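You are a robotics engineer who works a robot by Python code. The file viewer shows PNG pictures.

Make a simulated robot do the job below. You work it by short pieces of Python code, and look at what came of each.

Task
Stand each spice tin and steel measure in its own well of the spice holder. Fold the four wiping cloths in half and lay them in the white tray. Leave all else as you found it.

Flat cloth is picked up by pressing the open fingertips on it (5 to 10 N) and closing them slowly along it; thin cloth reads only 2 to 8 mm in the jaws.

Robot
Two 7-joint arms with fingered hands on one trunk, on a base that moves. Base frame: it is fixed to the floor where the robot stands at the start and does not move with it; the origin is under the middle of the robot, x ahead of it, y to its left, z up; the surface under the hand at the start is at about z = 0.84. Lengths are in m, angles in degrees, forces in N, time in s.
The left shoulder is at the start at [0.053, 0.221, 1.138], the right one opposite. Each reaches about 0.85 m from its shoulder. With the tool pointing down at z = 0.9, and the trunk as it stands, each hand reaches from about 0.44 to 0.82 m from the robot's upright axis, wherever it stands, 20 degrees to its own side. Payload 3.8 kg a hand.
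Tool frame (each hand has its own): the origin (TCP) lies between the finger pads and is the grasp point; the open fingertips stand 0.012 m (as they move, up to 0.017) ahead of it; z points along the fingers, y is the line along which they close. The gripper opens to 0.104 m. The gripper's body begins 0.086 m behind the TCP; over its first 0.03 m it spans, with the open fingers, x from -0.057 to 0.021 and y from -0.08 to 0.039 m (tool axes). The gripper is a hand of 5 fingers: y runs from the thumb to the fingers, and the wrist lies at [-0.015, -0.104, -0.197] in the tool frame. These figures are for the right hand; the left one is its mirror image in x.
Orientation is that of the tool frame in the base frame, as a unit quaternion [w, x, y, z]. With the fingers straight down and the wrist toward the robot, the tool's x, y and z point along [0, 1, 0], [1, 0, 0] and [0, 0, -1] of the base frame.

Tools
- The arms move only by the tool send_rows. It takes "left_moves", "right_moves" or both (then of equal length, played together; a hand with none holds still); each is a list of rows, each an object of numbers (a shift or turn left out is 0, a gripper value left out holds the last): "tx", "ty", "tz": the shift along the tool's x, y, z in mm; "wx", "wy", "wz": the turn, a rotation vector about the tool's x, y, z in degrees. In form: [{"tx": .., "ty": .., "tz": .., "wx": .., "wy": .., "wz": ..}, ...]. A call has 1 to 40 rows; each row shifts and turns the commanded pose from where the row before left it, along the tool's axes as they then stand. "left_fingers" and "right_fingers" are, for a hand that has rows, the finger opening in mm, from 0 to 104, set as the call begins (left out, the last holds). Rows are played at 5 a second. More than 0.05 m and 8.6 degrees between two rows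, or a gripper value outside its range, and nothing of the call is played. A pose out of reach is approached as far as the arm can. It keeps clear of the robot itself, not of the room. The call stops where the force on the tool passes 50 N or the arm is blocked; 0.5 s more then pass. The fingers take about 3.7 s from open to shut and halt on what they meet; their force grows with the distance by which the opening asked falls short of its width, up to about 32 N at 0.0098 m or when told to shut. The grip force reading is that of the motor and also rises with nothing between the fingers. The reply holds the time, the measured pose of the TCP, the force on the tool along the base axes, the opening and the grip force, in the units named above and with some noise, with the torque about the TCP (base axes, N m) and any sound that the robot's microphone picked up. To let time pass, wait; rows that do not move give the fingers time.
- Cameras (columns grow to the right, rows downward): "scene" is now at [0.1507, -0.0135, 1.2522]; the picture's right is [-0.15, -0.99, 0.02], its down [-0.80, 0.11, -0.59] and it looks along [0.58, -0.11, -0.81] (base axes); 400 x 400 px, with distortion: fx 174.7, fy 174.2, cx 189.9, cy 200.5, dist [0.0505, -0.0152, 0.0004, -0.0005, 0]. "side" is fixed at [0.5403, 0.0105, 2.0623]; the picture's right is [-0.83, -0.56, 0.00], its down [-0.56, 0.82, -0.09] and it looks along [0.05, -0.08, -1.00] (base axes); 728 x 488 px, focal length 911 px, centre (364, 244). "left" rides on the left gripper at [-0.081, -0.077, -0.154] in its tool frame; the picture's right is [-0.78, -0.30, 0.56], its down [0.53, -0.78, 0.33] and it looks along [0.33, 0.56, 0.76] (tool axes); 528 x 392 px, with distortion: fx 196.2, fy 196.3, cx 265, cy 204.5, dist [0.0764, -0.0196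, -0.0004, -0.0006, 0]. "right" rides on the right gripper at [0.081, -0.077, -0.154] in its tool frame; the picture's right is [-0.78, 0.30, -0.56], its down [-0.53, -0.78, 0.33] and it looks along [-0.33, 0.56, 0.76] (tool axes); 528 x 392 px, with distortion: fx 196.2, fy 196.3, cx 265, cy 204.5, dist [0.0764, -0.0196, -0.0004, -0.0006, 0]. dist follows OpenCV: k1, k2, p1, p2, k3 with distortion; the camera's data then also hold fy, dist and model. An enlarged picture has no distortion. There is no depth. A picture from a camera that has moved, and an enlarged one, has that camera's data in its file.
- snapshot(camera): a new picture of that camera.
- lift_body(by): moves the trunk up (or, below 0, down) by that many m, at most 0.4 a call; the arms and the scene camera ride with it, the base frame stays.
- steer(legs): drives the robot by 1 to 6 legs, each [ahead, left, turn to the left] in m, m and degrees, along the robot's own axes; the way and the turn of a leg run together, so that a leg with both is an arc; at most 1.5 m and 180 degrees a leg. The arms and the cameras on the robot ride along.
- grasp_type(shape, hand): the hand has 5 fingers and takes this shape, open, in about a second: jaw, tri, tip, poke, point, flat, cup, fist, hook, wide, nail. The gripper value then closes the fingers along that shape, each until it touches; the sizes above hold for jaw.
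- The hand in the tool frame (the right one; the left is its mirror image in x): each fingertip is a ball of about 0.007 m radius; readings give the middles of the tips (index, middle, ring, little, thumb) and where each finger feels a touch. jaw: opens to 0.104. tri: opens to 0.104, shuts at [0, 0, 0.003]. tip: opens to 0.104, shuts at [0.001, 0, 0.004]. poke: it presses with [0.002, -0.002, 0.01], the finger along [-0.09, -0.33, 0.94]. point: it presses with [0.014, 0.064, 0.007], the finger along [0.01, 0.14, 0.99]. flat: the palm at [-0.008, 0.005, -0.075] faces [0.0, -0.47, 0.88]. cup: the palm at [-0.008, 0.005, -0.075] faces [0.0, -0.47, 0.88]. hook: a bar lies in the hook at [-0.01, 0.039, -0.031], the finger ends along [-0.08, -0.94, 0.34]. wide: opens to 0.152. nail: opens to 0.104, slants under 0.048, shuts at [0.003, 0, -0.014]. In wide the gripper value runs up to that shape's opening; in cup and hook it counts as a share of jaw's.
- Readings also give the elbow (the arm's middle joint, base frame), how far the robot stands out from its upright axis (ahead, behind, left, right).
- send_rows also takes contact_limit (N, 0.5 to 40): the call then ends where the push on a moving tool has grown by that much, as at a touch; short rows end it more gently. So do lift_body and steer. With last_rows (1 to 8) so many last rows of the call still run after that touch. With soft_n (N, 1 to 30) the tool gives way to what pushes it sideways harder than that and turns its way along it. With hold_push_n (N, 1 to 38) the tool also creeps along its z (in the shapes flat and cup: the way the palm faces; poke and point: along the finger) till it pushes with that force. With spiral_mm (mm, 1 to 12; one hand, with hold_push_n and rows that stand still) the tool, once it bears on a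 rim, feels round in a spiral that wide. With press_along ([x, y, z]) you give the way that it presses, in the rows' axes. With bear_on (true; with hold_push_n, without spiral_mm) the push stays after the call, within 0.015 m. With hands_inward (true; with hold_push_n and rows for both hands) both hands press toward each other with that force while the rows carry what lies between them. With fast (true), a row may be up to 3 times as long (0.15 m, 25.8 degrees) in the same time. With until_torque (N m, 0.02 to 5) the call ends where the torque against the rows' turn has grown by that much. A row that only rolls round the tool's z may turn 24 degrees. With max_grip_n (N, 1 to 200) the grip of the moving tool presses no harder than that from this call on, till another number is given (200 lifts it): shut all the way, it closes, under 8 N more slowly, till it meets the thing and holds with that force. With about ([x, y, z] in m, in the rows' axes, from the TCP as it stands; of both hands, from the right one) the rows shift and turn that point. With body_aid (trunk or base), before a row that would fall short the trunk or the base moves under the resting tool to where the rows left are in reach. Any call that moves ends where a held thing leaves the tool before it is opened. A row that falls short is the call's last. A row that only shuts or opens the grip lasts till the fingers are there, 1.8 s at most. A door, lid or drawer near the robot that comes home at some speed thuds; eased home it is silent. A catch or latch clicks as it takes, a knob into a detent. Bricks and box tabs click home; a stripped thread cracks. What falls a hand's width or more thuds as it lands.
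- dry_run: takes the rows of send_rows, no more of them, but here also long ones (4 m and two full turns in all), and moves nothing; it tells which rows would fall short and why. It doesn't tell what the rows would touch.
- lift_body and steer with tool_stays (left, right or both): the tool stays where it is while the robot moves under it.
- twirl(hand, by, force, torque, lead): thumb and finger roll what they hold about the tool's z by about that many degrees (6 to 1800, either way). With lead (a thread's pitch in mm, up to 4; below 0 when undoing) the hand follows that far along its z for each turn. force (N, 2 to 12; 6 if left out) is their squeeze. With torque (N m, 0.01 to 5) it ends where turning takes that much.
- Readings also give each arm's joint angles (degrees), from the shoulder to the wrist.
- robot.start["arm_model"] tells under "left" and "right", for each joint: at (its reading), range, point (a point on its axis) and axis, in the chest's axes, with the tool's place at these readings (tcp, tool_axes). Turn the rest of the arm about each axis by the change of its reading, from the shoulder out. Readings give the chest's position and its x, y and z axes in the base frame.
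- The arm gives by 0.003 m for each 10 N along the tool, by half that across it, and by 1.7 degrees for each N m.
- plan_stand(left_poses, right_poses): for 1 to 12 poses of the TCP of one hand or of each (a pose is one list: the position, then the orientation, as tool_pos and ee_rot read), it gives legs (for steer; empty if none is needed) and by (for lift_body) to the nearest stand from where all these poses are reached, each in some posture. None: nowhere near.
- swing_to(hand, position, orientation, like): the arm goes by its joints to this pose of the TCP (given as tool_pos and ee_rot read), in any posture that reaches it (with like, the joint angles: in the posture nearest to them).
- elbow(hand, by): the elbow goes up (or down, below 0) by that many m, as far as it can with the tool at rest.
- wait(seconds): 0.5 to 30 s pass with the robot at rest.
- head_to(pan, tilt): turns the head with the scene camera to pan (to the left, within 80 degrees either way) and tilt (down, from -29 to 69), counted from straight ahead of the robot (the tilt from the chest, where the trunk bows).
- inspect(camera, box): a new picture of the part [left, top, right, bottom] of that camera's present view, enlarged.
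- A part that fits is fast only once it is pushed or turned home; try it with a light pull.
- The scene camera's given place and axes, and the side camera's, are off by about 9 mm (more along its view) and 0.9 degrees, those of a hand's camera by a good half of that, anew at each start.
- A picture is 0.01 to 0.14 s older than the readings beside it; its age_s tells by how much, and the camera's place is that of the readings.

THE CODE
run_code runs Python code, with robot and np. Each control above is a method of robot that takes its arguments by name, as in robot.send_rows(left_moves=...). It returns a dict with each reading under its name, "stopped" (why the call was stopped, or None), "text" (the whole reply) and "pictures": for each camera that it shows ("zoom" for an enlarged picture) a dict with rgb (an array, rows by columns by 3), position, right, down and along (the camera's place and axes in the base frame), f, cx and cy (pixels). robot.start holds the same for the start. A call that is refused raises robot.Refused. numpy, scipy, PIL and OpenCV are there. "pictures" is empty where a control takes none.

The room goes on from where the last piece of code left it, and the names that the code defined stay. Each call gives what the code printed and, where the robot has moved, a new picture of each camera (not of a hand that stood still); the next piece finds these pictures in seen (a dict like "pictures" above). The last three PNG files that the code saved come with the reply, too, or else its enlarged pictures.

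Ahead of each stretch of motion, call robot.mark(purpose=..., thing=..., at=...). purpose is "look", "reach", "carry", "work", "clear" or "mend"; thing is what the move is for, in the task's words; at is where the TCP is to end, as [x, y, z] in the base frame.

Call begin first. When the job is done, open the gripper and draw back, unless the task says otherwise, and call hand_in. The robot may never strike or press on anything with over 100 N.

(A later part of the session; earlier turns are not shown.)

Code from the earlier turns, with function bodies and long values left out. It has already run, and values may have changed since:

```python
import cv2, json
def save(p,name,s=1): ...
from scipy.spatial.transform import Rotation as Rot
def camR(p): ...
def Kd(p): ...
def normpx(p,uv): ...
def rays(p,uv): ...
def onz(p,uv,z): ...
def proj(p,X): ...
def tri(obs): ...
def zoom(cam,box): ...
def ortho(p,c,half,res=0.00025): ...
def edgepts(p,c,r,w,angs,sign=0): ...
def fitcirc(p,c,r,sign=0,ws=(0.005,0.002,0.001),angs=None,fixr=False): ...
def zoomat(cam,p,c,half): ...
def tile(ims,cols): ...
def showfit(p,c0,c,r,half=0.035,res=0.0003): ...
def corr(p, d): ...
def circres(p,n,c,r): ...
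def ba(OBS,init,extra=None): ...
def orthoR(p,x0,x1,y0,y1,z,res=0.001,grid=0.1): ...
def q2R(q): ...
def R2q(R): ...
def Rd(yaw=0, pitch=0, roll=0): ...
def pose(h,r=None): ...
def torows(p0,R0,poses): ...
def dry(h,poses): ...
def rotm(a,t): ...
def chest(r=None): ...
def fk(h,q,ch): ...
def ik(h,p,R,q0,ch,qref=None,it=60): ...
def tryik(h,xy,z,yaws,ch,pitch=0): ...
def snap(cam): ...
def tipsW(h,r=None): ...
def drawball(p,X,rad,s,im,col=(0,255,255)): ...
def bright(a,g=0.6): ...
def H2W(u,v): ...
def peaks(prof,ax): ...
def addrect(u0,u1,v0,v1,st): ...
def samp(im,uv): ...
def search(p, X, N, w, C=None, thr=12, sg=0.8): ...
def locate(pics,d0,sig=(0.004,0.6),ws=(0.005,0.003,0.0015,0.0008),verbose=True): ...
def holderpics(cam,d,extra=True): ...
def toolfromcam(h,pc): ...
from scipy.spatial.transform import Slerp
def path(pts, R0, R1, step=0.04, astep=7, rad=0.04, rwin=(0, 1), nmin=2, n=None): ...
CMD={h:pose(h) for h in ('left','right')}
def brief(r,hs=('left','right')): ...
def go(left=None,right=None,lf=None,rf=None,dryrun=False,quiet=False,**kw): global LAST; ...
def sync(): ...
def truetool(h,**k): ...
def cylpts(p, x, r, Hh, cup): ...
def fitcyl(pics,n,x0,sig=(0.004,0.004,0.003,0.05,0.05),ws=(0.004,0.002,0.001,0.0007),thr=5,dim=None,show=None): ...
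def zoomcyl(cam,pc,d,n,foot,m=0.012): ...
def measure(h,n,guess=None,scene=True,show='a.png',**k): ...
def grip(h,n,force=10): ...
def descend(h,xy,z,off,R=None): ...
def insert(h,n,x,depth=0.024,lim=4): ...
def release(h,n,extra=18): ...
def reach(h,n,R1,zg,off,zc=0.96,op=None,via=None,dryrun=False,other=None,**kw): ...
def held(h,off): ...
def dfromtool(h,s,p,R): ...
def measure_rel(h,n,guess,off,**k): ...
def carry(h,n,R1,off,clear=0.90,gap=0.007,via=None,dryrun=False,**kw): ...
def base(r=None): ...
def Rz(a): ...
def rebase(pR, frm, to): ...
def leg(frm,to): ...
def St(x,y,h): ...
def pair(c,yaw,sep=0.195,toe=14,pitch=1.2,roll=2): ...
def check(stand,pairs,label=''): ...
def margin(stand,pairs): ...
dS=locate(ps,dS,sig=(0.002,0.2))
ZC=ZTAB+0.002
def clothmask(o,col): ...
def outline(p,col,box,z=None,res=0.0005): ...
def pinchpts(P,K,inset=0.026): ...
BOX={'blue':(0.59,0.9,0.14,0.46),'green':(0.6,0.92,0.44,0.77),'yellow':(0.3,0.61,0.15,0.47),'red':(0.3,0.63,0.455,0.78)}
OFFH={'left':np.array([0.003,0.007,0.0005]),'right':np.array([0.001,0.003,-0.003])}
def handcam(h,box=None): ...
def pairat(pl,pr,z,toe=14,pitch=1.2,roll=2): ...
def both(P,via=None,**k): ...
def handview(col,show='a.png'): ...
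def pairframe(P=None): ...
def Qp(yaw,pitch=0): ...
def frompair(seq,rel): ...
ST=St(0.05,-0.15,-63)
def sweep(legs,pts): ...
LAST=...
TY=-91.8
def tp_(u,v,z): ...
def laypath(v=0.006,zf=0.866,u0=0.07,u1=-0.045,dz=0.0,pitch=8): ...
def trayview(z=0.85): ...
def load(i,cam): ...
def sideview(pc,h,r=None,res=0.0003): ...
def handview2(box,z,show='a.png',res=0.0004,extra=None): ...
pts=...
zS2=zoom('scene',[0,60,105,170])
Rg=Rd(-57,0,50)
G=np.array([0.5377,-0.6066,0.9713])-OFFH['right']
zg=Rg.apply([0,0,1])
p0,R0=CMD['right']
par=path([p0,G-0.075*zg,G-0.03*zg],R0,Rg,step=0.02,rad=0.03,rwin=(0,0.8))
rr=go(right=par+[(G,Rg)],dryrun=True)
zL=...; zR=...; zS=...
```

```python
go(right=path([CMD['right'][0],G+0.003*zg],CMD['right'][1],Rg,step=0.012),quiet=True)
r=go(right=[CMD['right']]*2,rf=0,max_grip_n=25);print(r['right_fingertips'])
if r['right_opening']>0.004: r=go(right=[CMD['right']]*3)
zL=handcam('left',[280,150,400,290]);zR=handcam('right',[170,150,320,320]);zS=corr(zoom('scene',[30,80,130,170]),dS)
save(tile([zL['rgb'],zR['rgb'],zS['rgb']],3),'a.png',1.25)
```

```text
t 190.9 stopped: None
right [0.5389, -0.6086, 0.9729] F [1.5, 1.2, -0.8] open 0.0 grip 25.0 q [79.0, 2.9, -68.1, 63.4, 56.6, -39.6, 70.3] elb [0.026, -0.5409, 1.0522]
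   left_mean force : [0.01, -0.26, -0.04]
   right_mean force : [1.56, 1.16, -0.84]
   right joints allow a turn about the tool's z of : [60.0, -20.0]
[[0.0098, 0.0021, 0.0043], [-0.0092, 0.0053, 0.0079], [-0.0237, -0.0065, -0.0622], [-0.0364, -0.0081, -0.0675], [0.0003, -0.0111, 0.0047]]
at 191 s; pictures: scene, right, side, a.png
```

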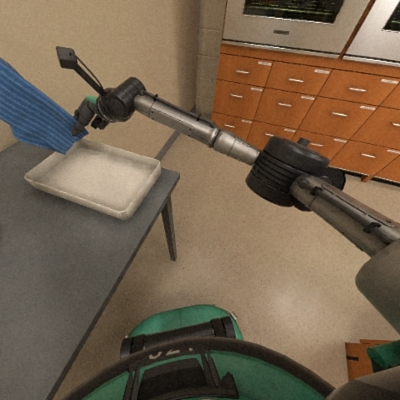

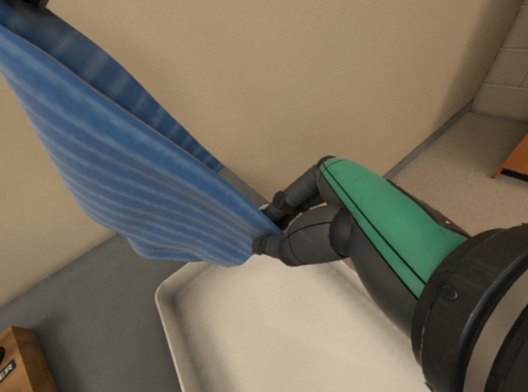

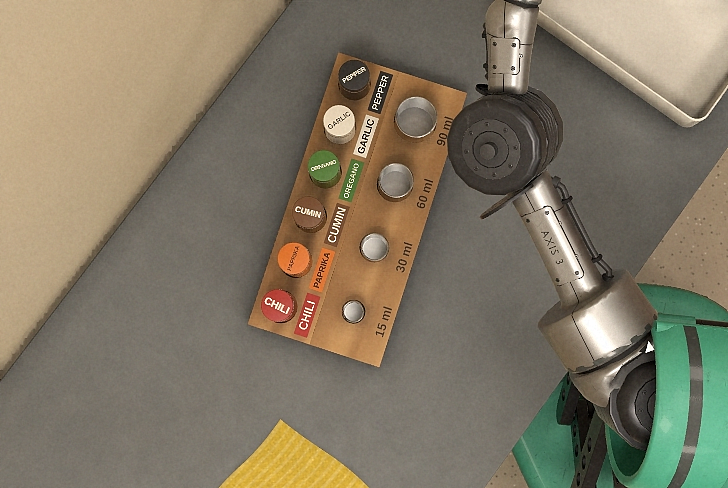

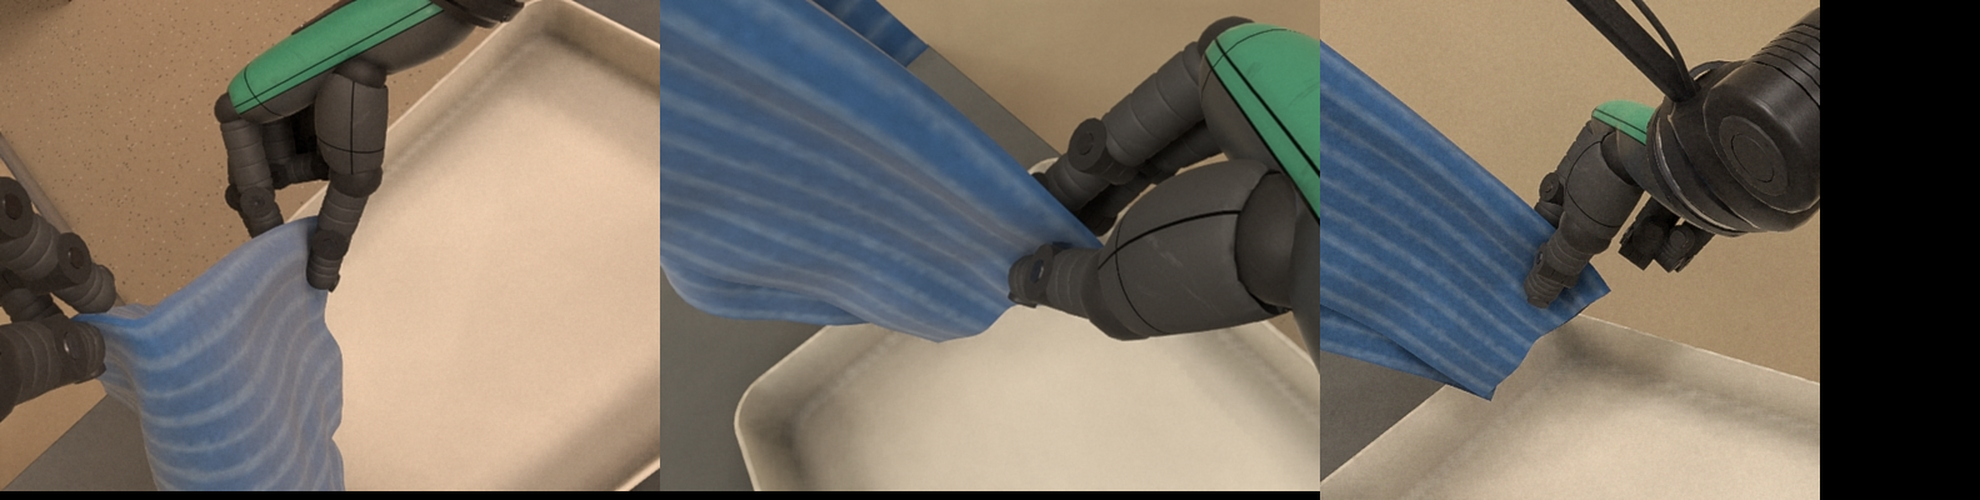

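```python
a0=CMD['left'][0]+OFFH['left'];b0=CMD['right'][0]+OFFH['right'];L0=np.linalg.norm(a0-b0);d0=(a0-b0)/L0;d1=Rz(TY).apply([0,1,0]);c1=tp_(0.085,0.004,1.03)
PF=pair(c1,TY,L0);ax=np.cross(d0,d1);an=np.arccos(d0@d1);ax/=np.linalg.norm(ax)
k=14;v=np.minimum(np.minimum(np.arange(k)+0.7,k-np.arange(k)-0.4)/3,1);f=np.cumsum(v)/v.sum()
pa={'left':[],'right':[]};gap=[]
for t in f:
    d=Rot.from_rotvec(ax*an*t).apply(d0);c=(a0+b0)/2*(1-t)+c1*t
    for h,s in (('left',1),('right',-1)):
        pa[h].append((c+s*d*L0/2-OFFH[h],Slerp([0,1],Rot.concatenate([CMD[h][1],PF[h][1]]))(t)))
    gap.append(np.linalg.norm(pa['left'][-1][0]+pa['left'][-1][1].apply([-0.087,-0.087,-0.167])-pa['right'][-1][0]-pa['right'][-1][1].apply([0.087,-0.087,-0.167])))
print(L0,np.round(gap,3));rr=go(**pa,dryrun=True)
if 'every row' in rr['text'] and min(gap)>0.06:
    go(**pa);save(zoom('scene',[15,70,175,220]),'a.png',2.5)
```

```text
0.19393232318761214 [0.228 0.222 0.212 0.2   0.187 0.174 0.16  0.146 0.131 0.116 0.102 0.089 0.081 0.079]
14 rows; ['every row is in reach']
t 194.7 stopped: None
left [0.5801, -0.6544, 1.0293] F [-0.1, -0.3, 0.1] open 0.0 grip 25.2 q [95.0, 31.5, -61.5, 46.6, 90.9, -75.1, -31.9] elb [0.511, -0.2601, 1.1391]
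right [0.3883, -0.6435, 1.0328] F [0.3, 0.4, -0.3] open 0.0 grip 24.7 q [101.0, 5.6, -78.5, 75.2, 51.4, -95.3, 80.9] elb [0.022, -0.558, 1.1601]
   left joints allow a turn about the tool's z of : [10.0, -120.0]
   right joints allow a turn about the tool's z of : [50.0, -120.0]
at 195 s; pictures: scene, right, left, side, a.png
```

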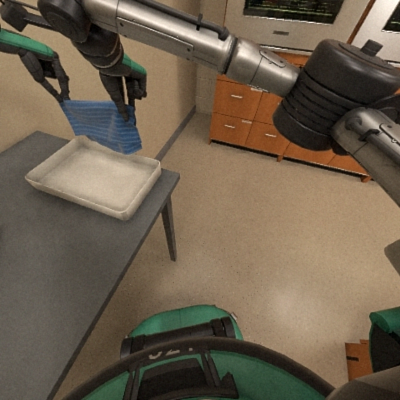

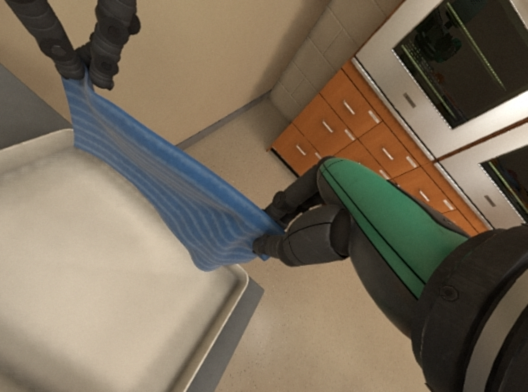

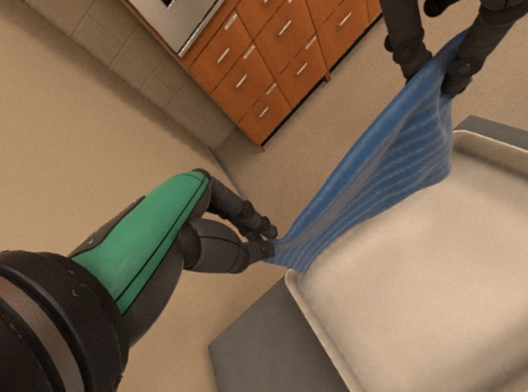

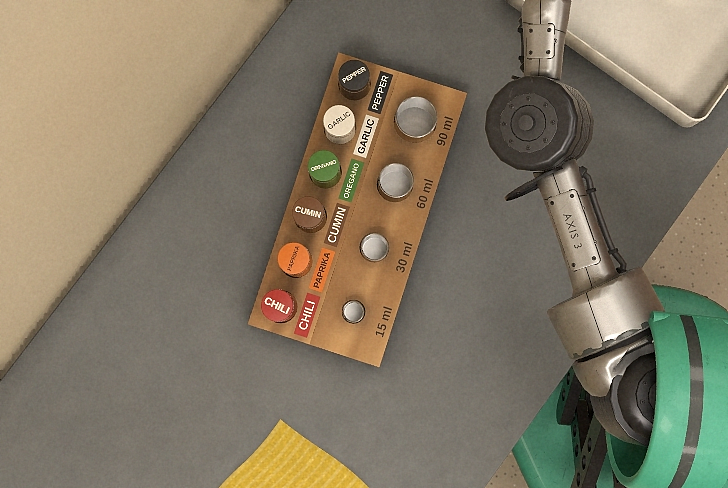

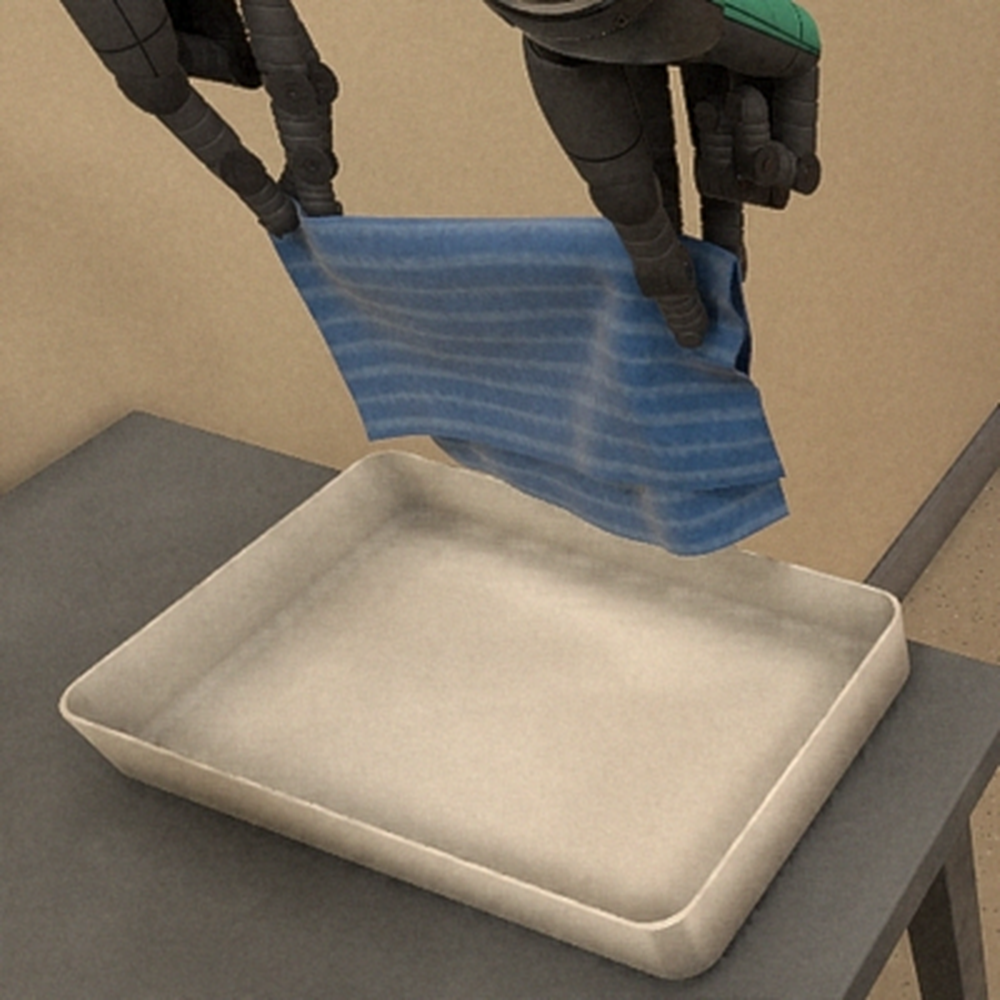

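```python
c0,Q0,REL=pairframe()
def laypath2(v=0.004,zf=0.866,u0=0.12,u1=-0.04,pitch=10,ztop=1.03):
    s1=path([c0,tp_(u0,v,ztop-0.01),tp_(u0,v,0.955),tp_(0.05,v,0.925),tp_(0.0,v,zf+0.012),tp_(u1,v,zf)],Q0,Qp(TY,pitch),step=0.012,rad=0.025,rwin=(0.0,0.8))
    return frompair(s1,REL)
pa=laypath2();rr=go(**pa,dryrun=True)
if 'every row' in rr['text']:
    go(**pa);handview2((0.32,0.65,-0.68,-0.43),0.85)
```

```text
26 rows; ['every row is in reach']
t 201.2 stopped: None
left [0.5838, -0.5297, 0.8649] F [-0.5, -0.2, 0.6] open 0.0 grip 24.7 q [60.4, 65.0, -57.2, 88.0, 101.8, -44.9, -37.6] elb [0.5539, -0.08, 1.063]
right [0.3922, -0.5189, 0.869] F [0.0, 0.5, -0.3] open 0.0 grip 25.5 q [84.7, -2.7, -93.9, 89.1, 30.2, -101.8, 105.0] elb [0.0539, -0.5281, 1.0688]
   left joints allow a turn about the tool's z of : [130.0, -200.0]
   right joints allow a turn about the tool's z of : [50.0, -190.0]
left tcp [ 0.5868 -0.5227  0.8654]
right tcp [ 0.3932 -0.5159  0.866 ]
at 201 s; pictures: scene, right, left, side, a.png
```

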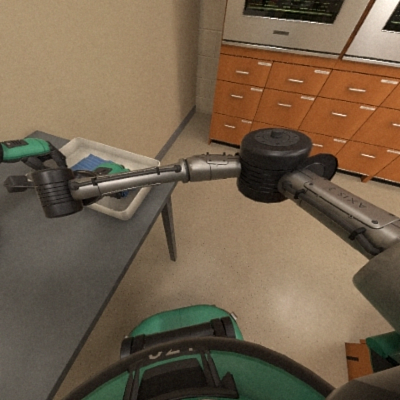

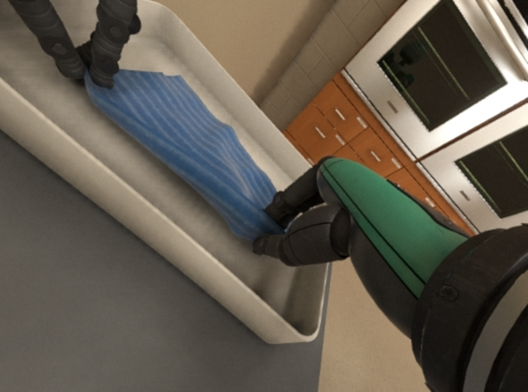

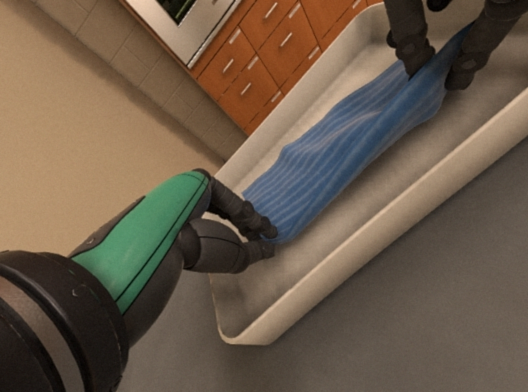

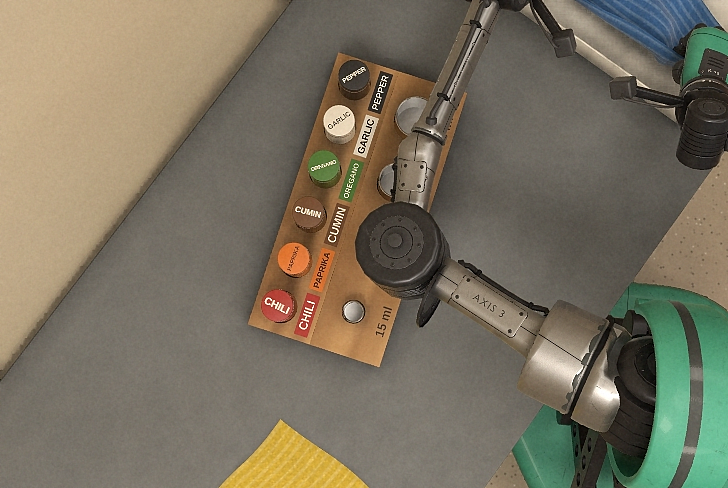

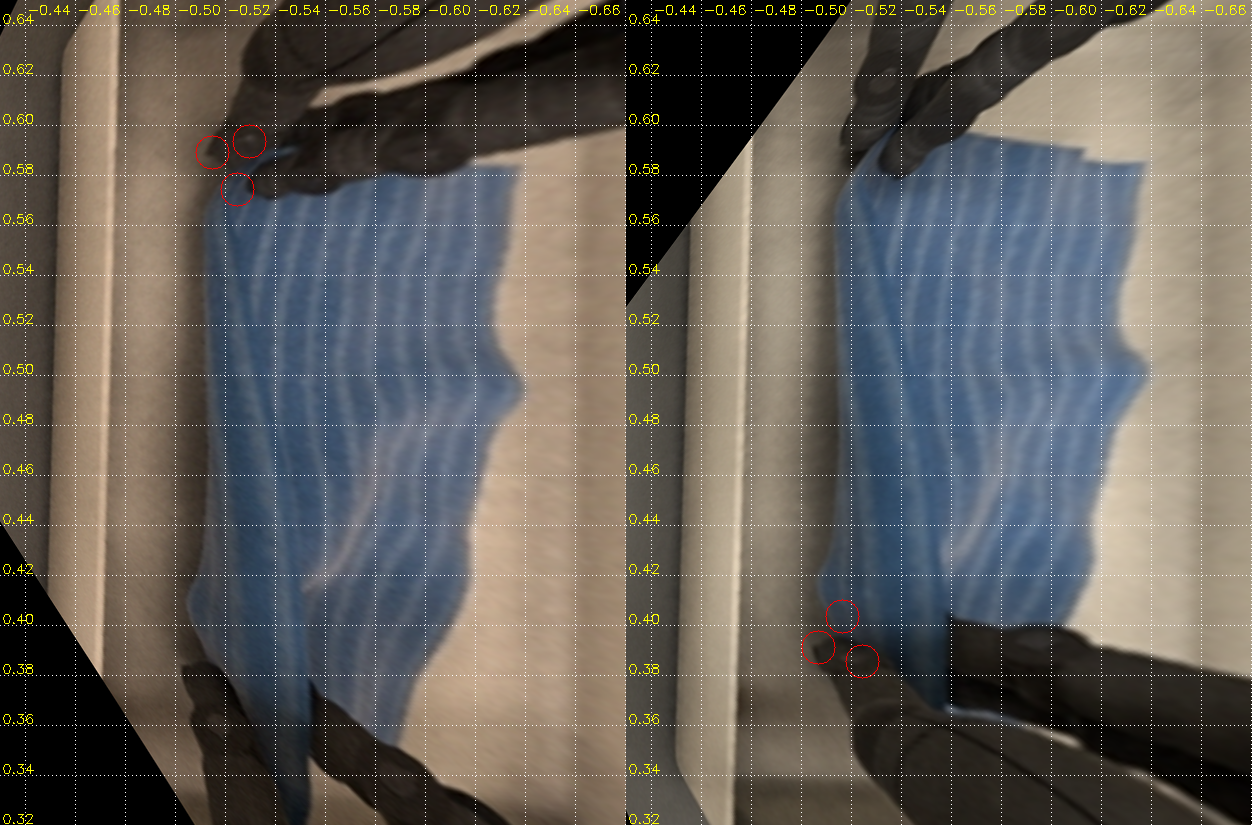

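```python
robot.mark(purpose='clear',thing='blue wiping cloth',at=[0.49,-0.50,1.03])
r=go(left=[CMD['left']],right=[CMD['right']],lf=14,rf=14)
c0,Q0,REL=pairframe()
s1=path([c0,c0+[0,0.022,0.010],c0+[0,0.04,0.04],c0+[0,0.04,0.08]],Q0,Qp(TY,5),step=0.008,rad=0.02)
s2=path([s1[-1][0],c0+[0,-0.01,0.17]],Qp(TY,5),Qp(TY+8),step=0.03)
pa=frompair(s1+s2,REL);rr=go(**pa,dryrun=True)
if 'every row' in rr['text']: r=go(**pa);trayview()
```

```text
t 202.4 stopped: None
left [0.5839, -0.5299, 0.8649] F [-0.6, 0.0, 0.2] open 0.0156 grip 0.1 q [60.5, 64.9, -57.2, 87.9, 101.8, -45.0, -37.6] elb [0.5539, -0.08, 1.063]
right [0.3922, -0.5191, 0.8691] F [-0.3, 0.5, -0.3] open 0.0163 grip 0.1 q [84.7, -2.7, -93.9, 89.1, 30.2, -101.8, 105.0] elb [0.0539, -0.5281, 1.0688]
   left_mean force : [-0.5, -0.11, 0.33]
   right_mean force : [-0.16, 0.41, -0.34]
   left joints allow a turn about the tool's z of : [130.0, -200.0]
   right joints allow a turn about the tool's z of : [50.0, -190.0]
21 rows; ['every row is in reach']
t 207.8 stopped: None
left [0.5839, -0.5252, 1.0347] F [-0.6, 0.0, 0.1] open 0.0156 grip 0.0 q [74.9, 67.9, -49.9, 95.8, 93.1, -61.4, -13.4] elb [0.5629, -0.0789, 1.106]
right [0.3923, -0.5418, 1.0386] F [-0.7, 0.3, -0.4] open 0.0163 grip 0.1 q [106.3, 3.1, -85.5, 93.6, 49.7, -100.1, 92.4] elb [0.0321, -0.549, 1.1831]
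   left joints allow a turn about the tool's z of : [90.0, -200.0]
   right joints allow a turn about the tool's z of : [70.0, -170.0]
at 208 s; pictures: scene, right, left, side, a.png, b.png
```

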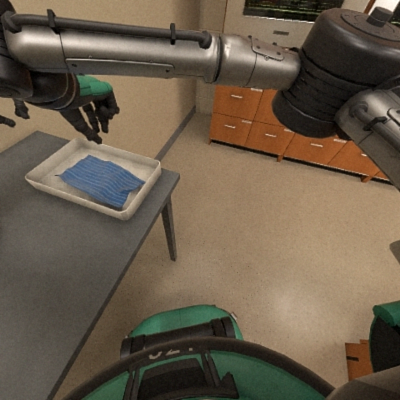

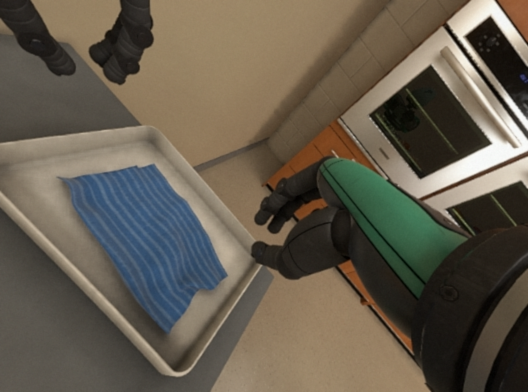

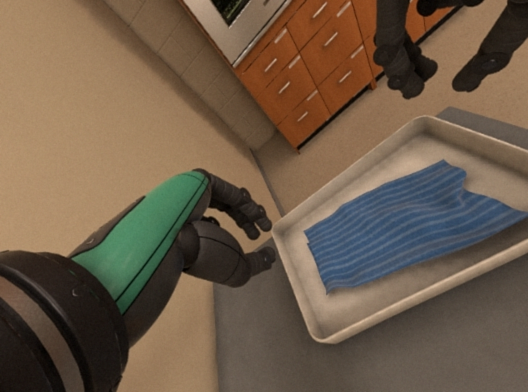

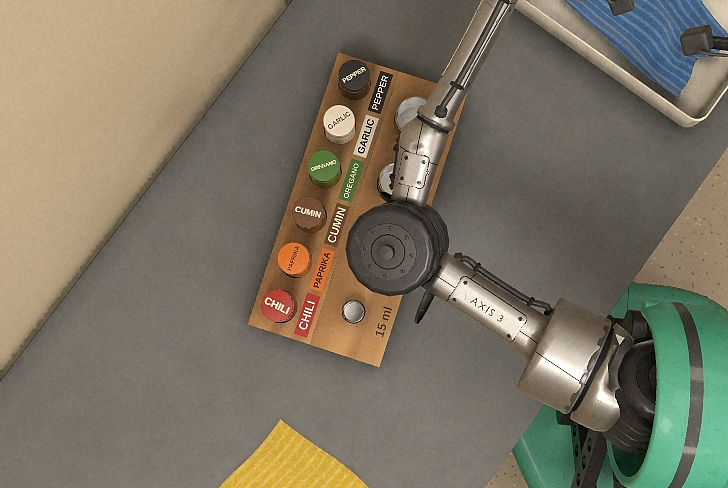

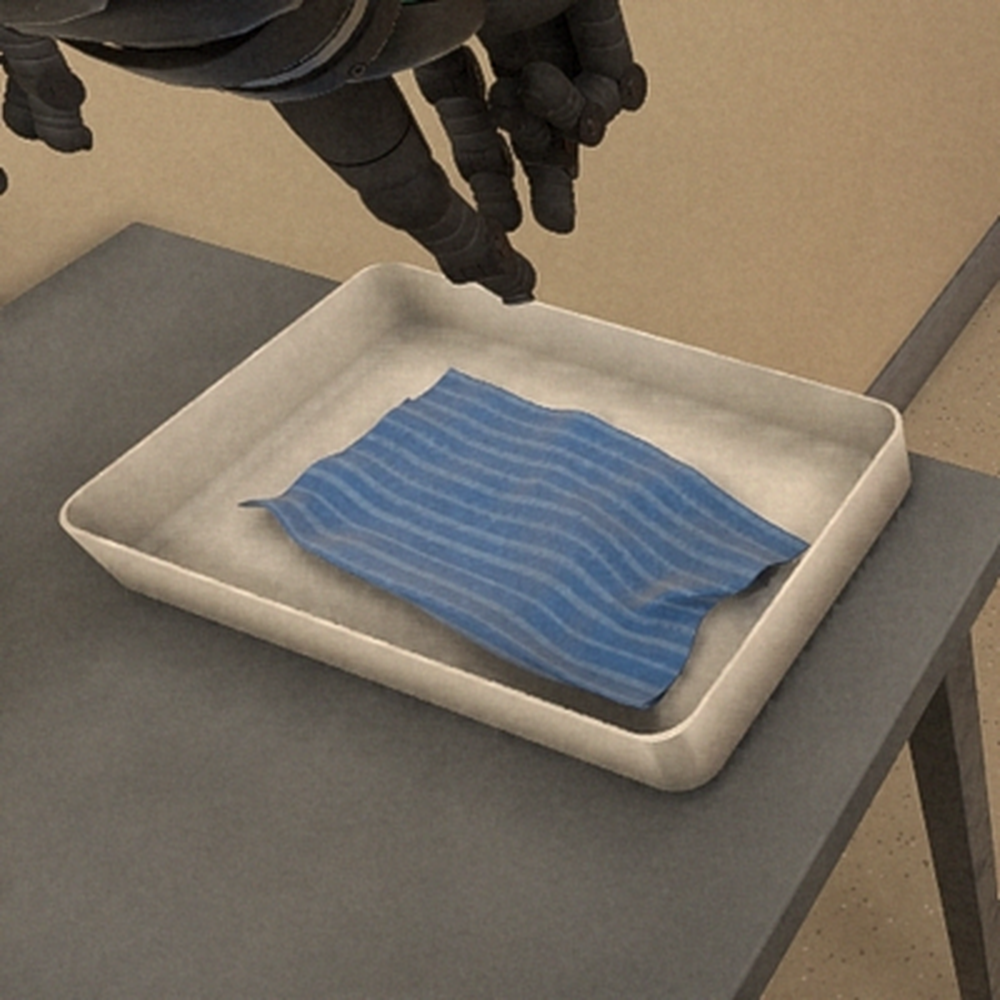

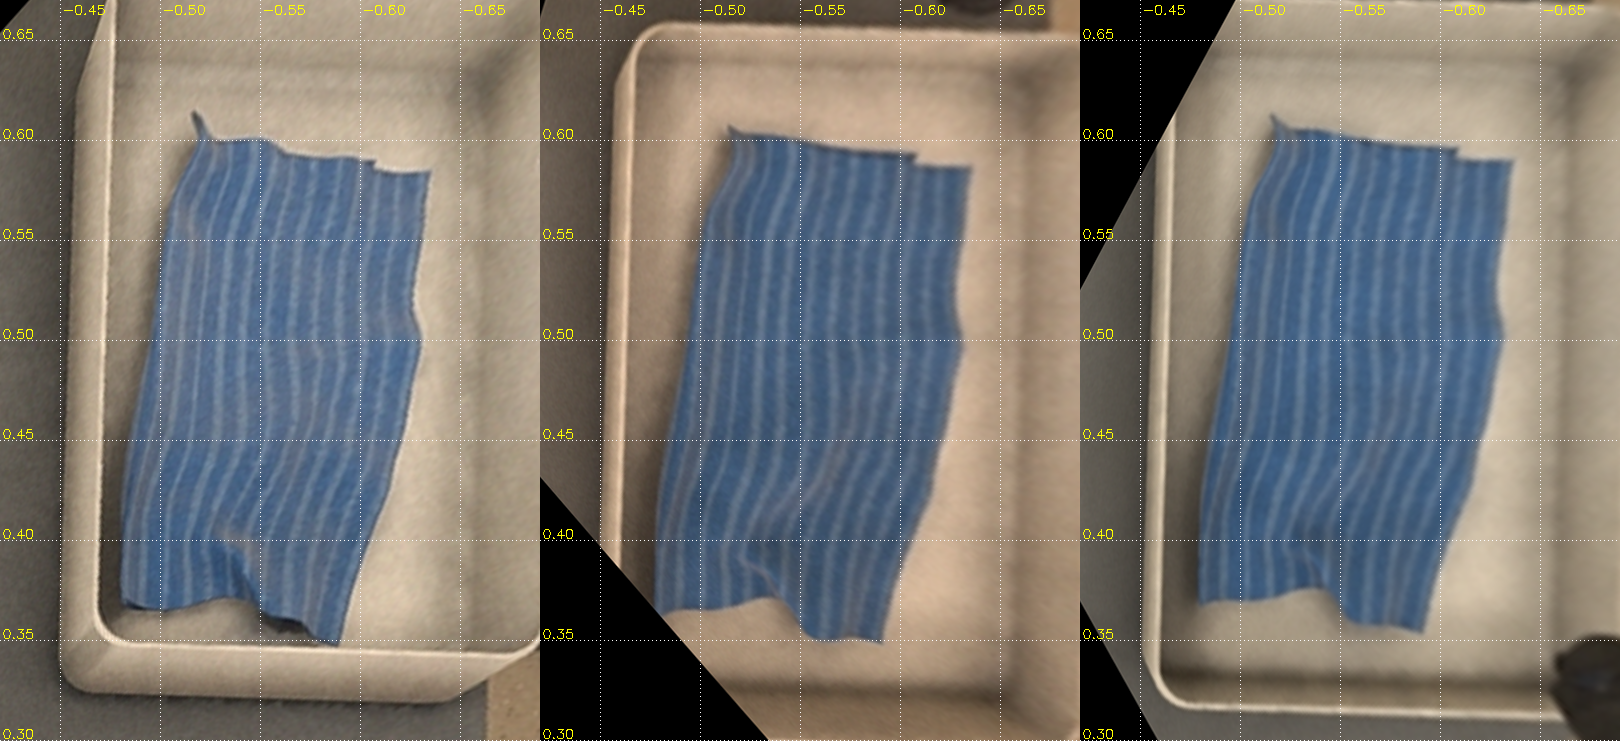

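```python
def approach(col,stand,mids,cen,yaw,z=1.0,op=22):
    global LAST
    cur=base();PP=pair(np.r_[cen[0]-0.02,cen[1],z],yaw,sep=0.2)
    T={h:rebase((PP[h][0]-OFFH[h],PP[h][1]),stand,cur) for h in PP};pa=both(T,step=0.035)
    rr=go(**pa,dryrun=True);ss=[cur]+mids+[stand];lgs=[leg(a,b) for a,b in zip(ss,ss[1:])]
    sw=sweep(lgs,[T['left'][0],T['right'][0]]);print(np.round(lgs,3),'max x',sw[:,[3,5]].max(),'base max x',sw[:,0].max())
    assert 'every row' in rr['text'] and sw[:,[3,5]].max()<0.80
    robot.mark(purpose='reach',thing=col+' wiping cloth',at=[float(cen[0]),float(cen[1]),0.853])
    go(**pa,lf=op,rf=op,quiet=True)
    ss=[base()]+mids+[stand];lgs=[leg(a,b) for a,b in zip(ss,ss[1:])]
    LAST=robot.steer(legs=lgs);sync();brief(LAST);print(LAST['robot x, y, heading'])
approach('green',St(0.115,0.37,17),[St(0.04,0.06,-20)],(0.752,0.592),-4.7,z=1.02)
def clothview(col,show='a.png'):
    b=BOX[col];sc_=corr(snap('scene'),dS);pts=np.array([[b[0],b[2],ZC],[b[0],b[3],ZC],[b[1],b[2],ZC],[b[1],b[3],ZC]]);uv=proj(sc_,pts)
    zz=corr(zoom('scene',[*np.clip(uv.min(0),0,400),*np.clip(uv.max(0),0,400)]),dS);ims=[];out={}
    for nm,pc in (('scene',zz),('left',handcam('left')),('right',handcam('right'))):
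        P,K=outline(pc,col,b);out[nm]=pinchpts(P,K);print(nm,np.round(K,3).tolist(),out[nm]);ims.append(orthoR(pc,*b,ZC,0.00055,grid=0.05))
    save(tile(ims,3),show);return out
o_=clothview('green')
```

```text
9 rows; ['every row is in reach']
[[-0.152  0.153 41.8  ]
 [ 0.068  0.317 37.   ]] max x 0.791 base max x 0.116
t 214.7 stopped: None
left [0.7468, 0.6842, 1.0194] F [0.3, -0.1, -0.1] open 0.0224 grip 0.0 q [91.3, 26.6, -61.2, 59.9, 77.5, -70.4, -6.8] elb [0.3369, 0.779, 1.1199]
right [0.7292, 0.4872, 1.0224] F [-0.6, 0.5, -0.2] open 0.0235 grip 0.0 q [101.7, 28.8, -81.7, 89.0, 57.7, -83.6, 68.1] elb [0.523, 0.141, 1.159]
[0.1196, 0.3734, 16.2]
scene [[0.884, 0.709], [0.864, 0.466], [0.614, 0.489], [0.636, 0.733]] ({'left': array([0.7599, 0.6938]), 'right': array([0.742 , 0.4958])}, np.float64(-5.396849969808518))
left [[0.895, 0.7], [0.876, 0.468], [0.629, 0.488], [0.645, 0.736]] ({'left': array([0.7703, 0.6972]), 'right': array([0.7517, 0.4967])}, np.float64(-6.66296362747104))
right [[0.89, 0.712], [0.87, 0.468], [0.62, 0.491], [0.679, 0.731]] ({'left': array([0.7816, 0.6945]), 'right': array([0.748 , 0.4975])}, np.float64(-5.093338635133483))
at 215 s; pictures: scene, right, left, side, a.png
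```

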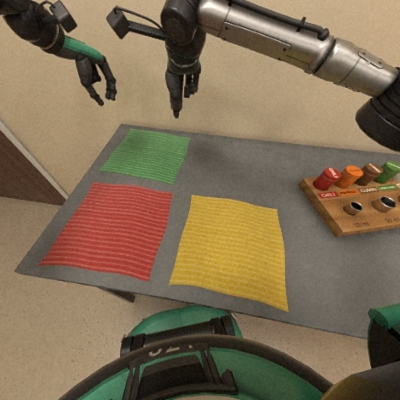

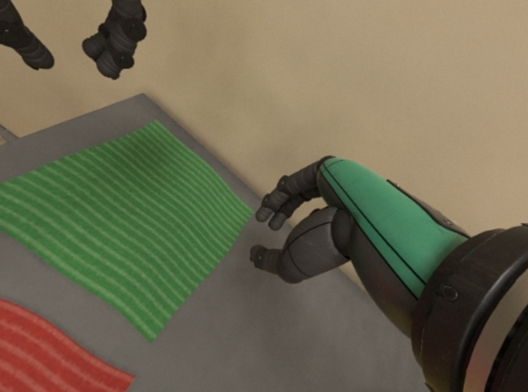

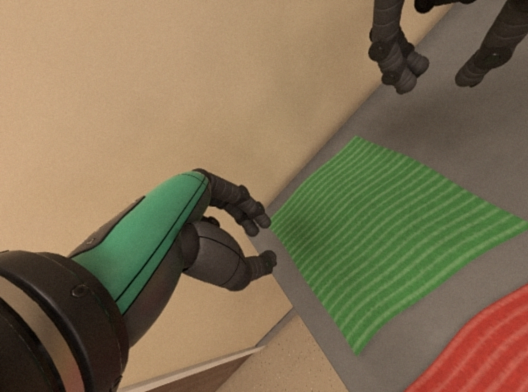

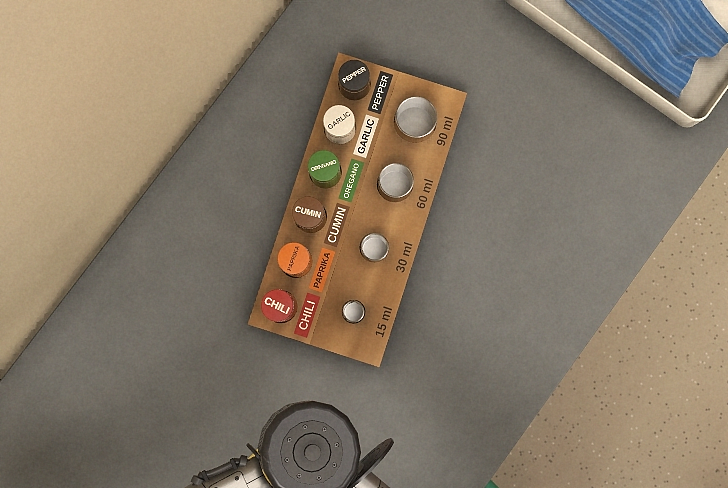

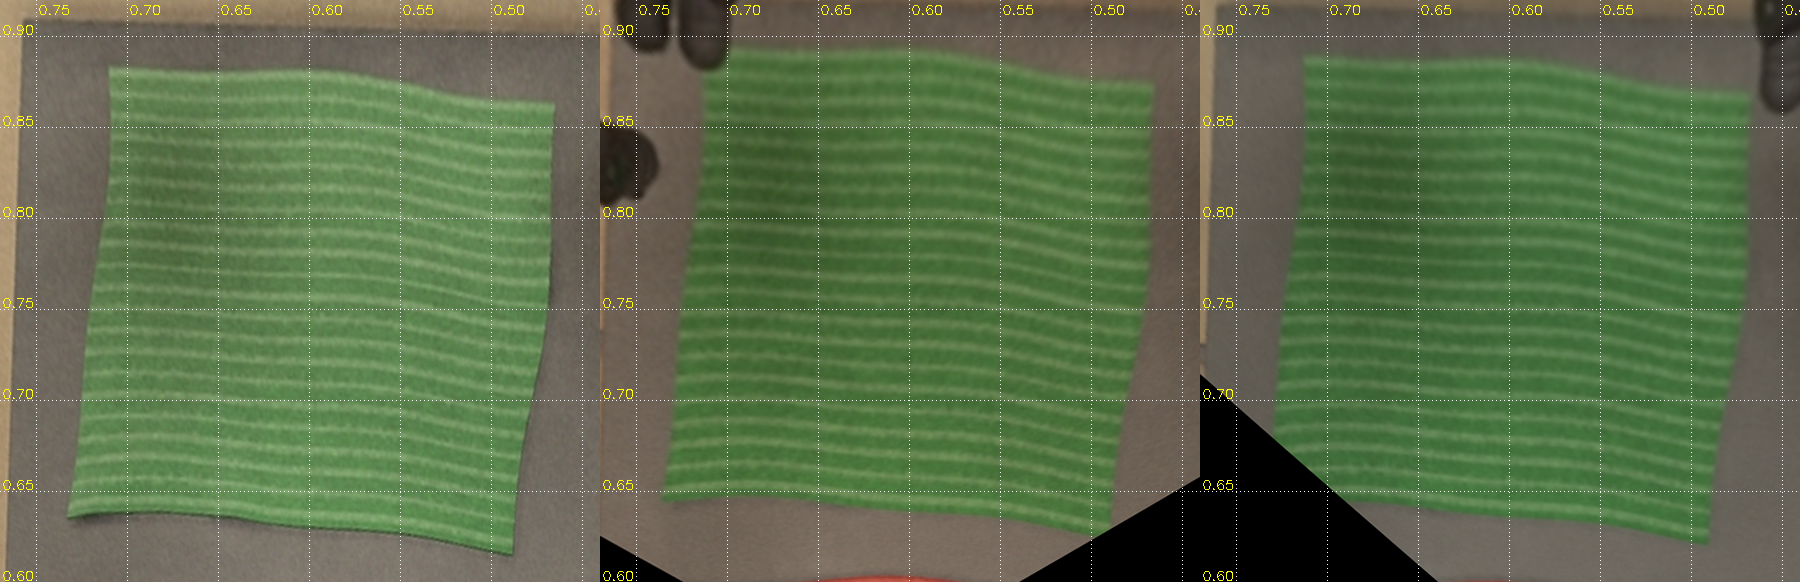

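```python
PP=pairat([0.768,0.694],[0.748,0.498],0.868,pitch=0.6);pa=both(PP,via=np.array([0,0,0.04]),step=0.03)
rr=go(**pa,dryrun=True)
if 'every row' in rr['text']: go(**pa)
def midcheck(col,show='a.png'):
    # far and near edge along each hand's own lane, from its own camera
    ims=[];out={};b=BOX[col]
    for h in ('left','right'):
        pc=handcam(h);o=orthoR(pc,*b,ZC,0.0005,grid=0.02);T=tipsW(h)+OFFH[h]
        for t in T[[0,1,4]]: cv2.circle(o,(int((b[3]-t[1])/0.0005),int((b[1]-t[0])/0.0005)),14,(255,0,255),1)
        ims.append(o);p=pose(h)[0]+OFFH[h];print(h,'tcp',p,'tips z',np.round(T[[0,1,4],2],4))
    save(tile(ims,2),show,1.3)
midcheck('green')
```

```text
8 rows; ['every row is in reach']
t 217.3 stopped: None
left [0.764, 0.6868, 0.8684] F [0.2, 0.0, 0.3] open 0.0224 grip 0.1 q [78.9, 21.7, -61.9, 49.9, 74.7, -57.0, -16.0] elb [0.342, 0.755, 1.0591]
right [0.7468, 0.4945, 0.8716] F [-0.3, 0.7, 0.0] open 0.0235 grip 0.0 q [88.6, 26.2, -88.4, 82.7, 46.5, -70.3, 72.9] elb [0.521, 0.153, 1.0941]
   left joints allow a turn about the tool's z of : [20.0, -90.0]
   right joints allow a turn about the tool's z of : [70.0, -110.0]
left tcp [0.767  0.6938 0.8689] tips z [0.8657 0.8655 0.8656]
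right tcp [0.7478 0.4975 0.8686] tips z [0.8649 0.8646 0.8651]
at 217 s; pictures: scene, right, left, side, a.png
```

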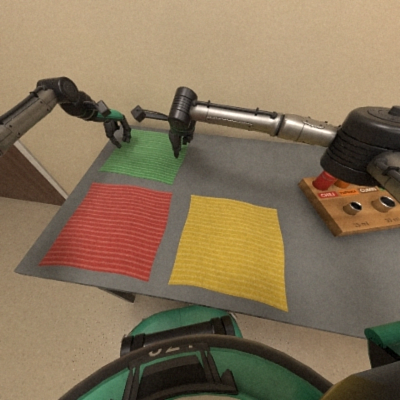

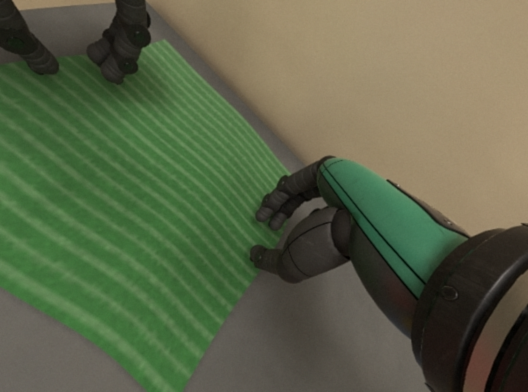

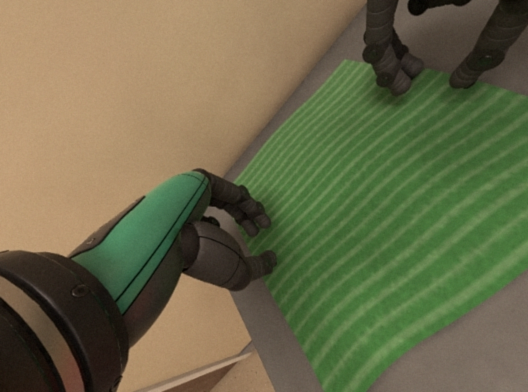

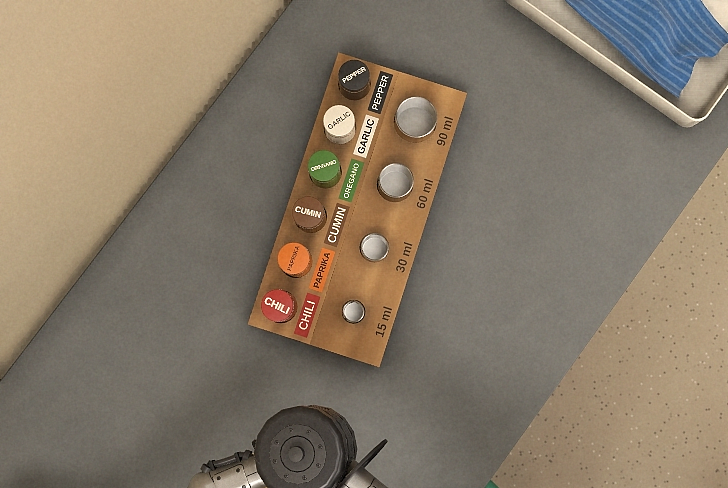

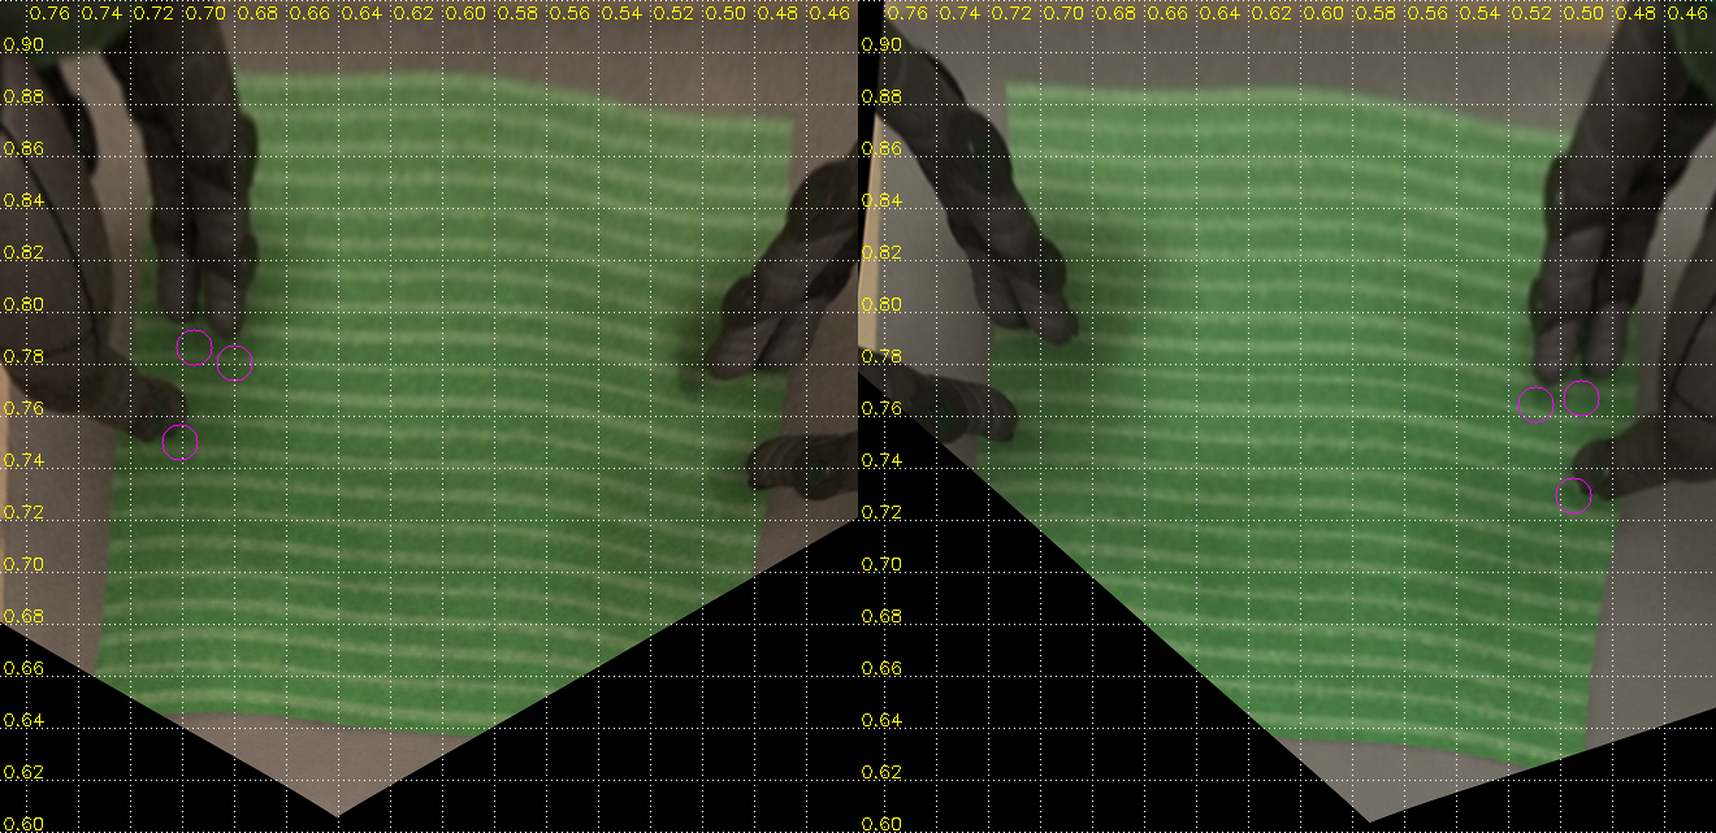

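```python
print(base()); print(CMD['left'][0],CMD['right'][0], OFFH)
print(BOX, ZC, ST)
```

```text
(array([0.1196, 0.3732, 0.    ]), 16.2)
[0.765  0.687  0.8675] [0.747 0.495 0.871] {'left': array([0.003 , 0.007 , 0.0005]), 'right': array([ 0.001,  0.003, -0.003])}
{'blue': (0.59, 0.9, 0.14, 0.46), 'green': (0.6, 0.92, 0.44, 0.77), 'yellow': (0.3, 0.61, 0.15, 0.47), 'red': (0.3, 0.63, 0.455, 0.78)} 0.8442 (array([ 0.05, -0.15,  0.  ]), -63)
at 217 s; pictures: none, as the robot has not moved
```

```python
robot.mark(purpose='reach',thing='green wiping cloth',at=[0.759,0.596,0.853])
PP=pairat([0.771,0.694],[0.748,0.4975],0.8575,pitch=0.6); go(**both(PP,step=0.01))
robot.mark(purpose='work',thing='green wiping cloth',at=[0.759,0.596,0.852])
r=go(left=[CMD['left']]*4,right=[CMD['right']]*4,hold_push_n=7)
print(r['text'])
midcheck('green')
```

```text
t 218.2 stopped: None
left [0.7672, 0.686, 0.858] F [0.1, -0.1, 0.4] open 0.0224 grip 0.1 q [78.5, 20.1, -61.6, 47.0, 75.2, -56.2, -18.4] elb [0.345, 0.7482, 1.0571]
right [0.7464, 0.4941, 0.8612] F [-0.7, 0.3, 0.2] open 0.0235 grip 0.1 q [87.6, 25.9, -88.7, 82.2, 45.5, -69.9, 74.1] elb [0.521, 0.154, 1.0891]
   left joints allow a turn about the tool's z of : [20.0, -90.0]
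   right joints allow a turn about the tool's z of : [70.0, -100.0]
left off by [-0.8 -1.2 -4.7] 0.3
right off by [-0.2 -0.6 -5.2] 0.3
t 219.5 stopped: None
left [0.7672, 0.6858, 0.8523] F [0.6, 1.1, 7.2] open 0.0218 grip 0.2 q [78.1, 19.5, -61.4, 45.8, 75.1, -55.4, -19.3] elb [0.3459, 0.7451, 1.0551]
right [0.7468, 0.4939, 0.8553] F [-1.0, -0.6, 9.3] open 0.0238 grip 6.5 q [86.9, 25.6, -88.8, 81.4, 44.6, -69.1, 74.2] elb [0.5201, 0.156, 1.085]
   left_mean force : [0.47, 0.49, 2.96]
   right_mean force : [-0.1, 0.39, 3.16]
   left joints allow a turn about the tool's z of : [10.0, -90.0]
   right joints allow a turn about the tool's z of : [70.0, -100.0]
clock: 219.5
left_tool_pos: [0.7672, 0.6858, 0.8523]
left_ee_rot: [0.016, 0.822, 0.57, -0.01]
left_force: [0.6, 1.1, 7.2]
left_mean force: [0.47, 0.49, 2.96]
left_ft_torque: [0.05, 0.2, -0.04]
left_opening: 0.0218
left_gripper_force: 0.2
left_shape: tri
left_fingertips: [[-0.0087, 0.0171, 0.0038], [0.0091, 0.018, 0.0039], [0.0247, -0.007, -0.0551], [0.0364, -0.0082, -0.0616], [0.0008, -0.0185, 0.0032]]
left_joint angles: [78.1, 19.5, -61.4, 45.8, 75.1, -55.4, -19.3]
left_elbow: [0.3459, 0.7451, 1.0551]
right_tool_pos: [0.7468, 0.4939, 0.8553]
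right_ee_rot: [-0.009, 0.659, 0.752, 0.017]
right_force: [-1.0, -0.6, 9.3]
right_mean force: [-0.1, 0.39, 3.16]
right_ft_torque: [-0.04, 0.01, 0.01]
right_opening: 0.0238
right_gripper_force: 6.5
right_shape: tri
right_fingertips: [[0.0092, 0.0181, 0.0042], [-0.0088, 0.0181, 0.0039], [-0.0253, -0.0074, -0.0547], [-0.0362, -0.0075, -0.0615], [-0.0003, -0.0187, 0.0033]]
right_joint angles: [86.9, 25.6, -88.8, 81.4, 44.6, -69.1, 74.2]
right_elbow: [0.5201, 0.156, 1.085]
left joints allow a turn about the tool's z of: [10.0, -90.0]
right joints allow a turn about the tool's z of: [70.0, -100.0]
trunk travel left (down, up): [-0.219, 0.238]
robot x, y, heading: [0.1196, 0.3732, 16.2]
stands out: [0.77, 0.38, 0.37, 0.39]
chest position: [0.13, 0.3745, 1.1464]
chest axes: [[0.9486, 0.2804, -0.1464], [-0.2835, 0.959, 0.0], [0.1404, 0.0415, 0.9892]]
head pan, tilt: [-8.6, 45.3]
left tcp [0.7702 0.6928 0.8528] tips z [0.8496 0.8489 0.8493]
right tcp [0.7478 0.4969 0.8523] tips z [0.8487 0.8483 0.8487]
at 219 s; pictures: scene, right, left, side, a.png
```

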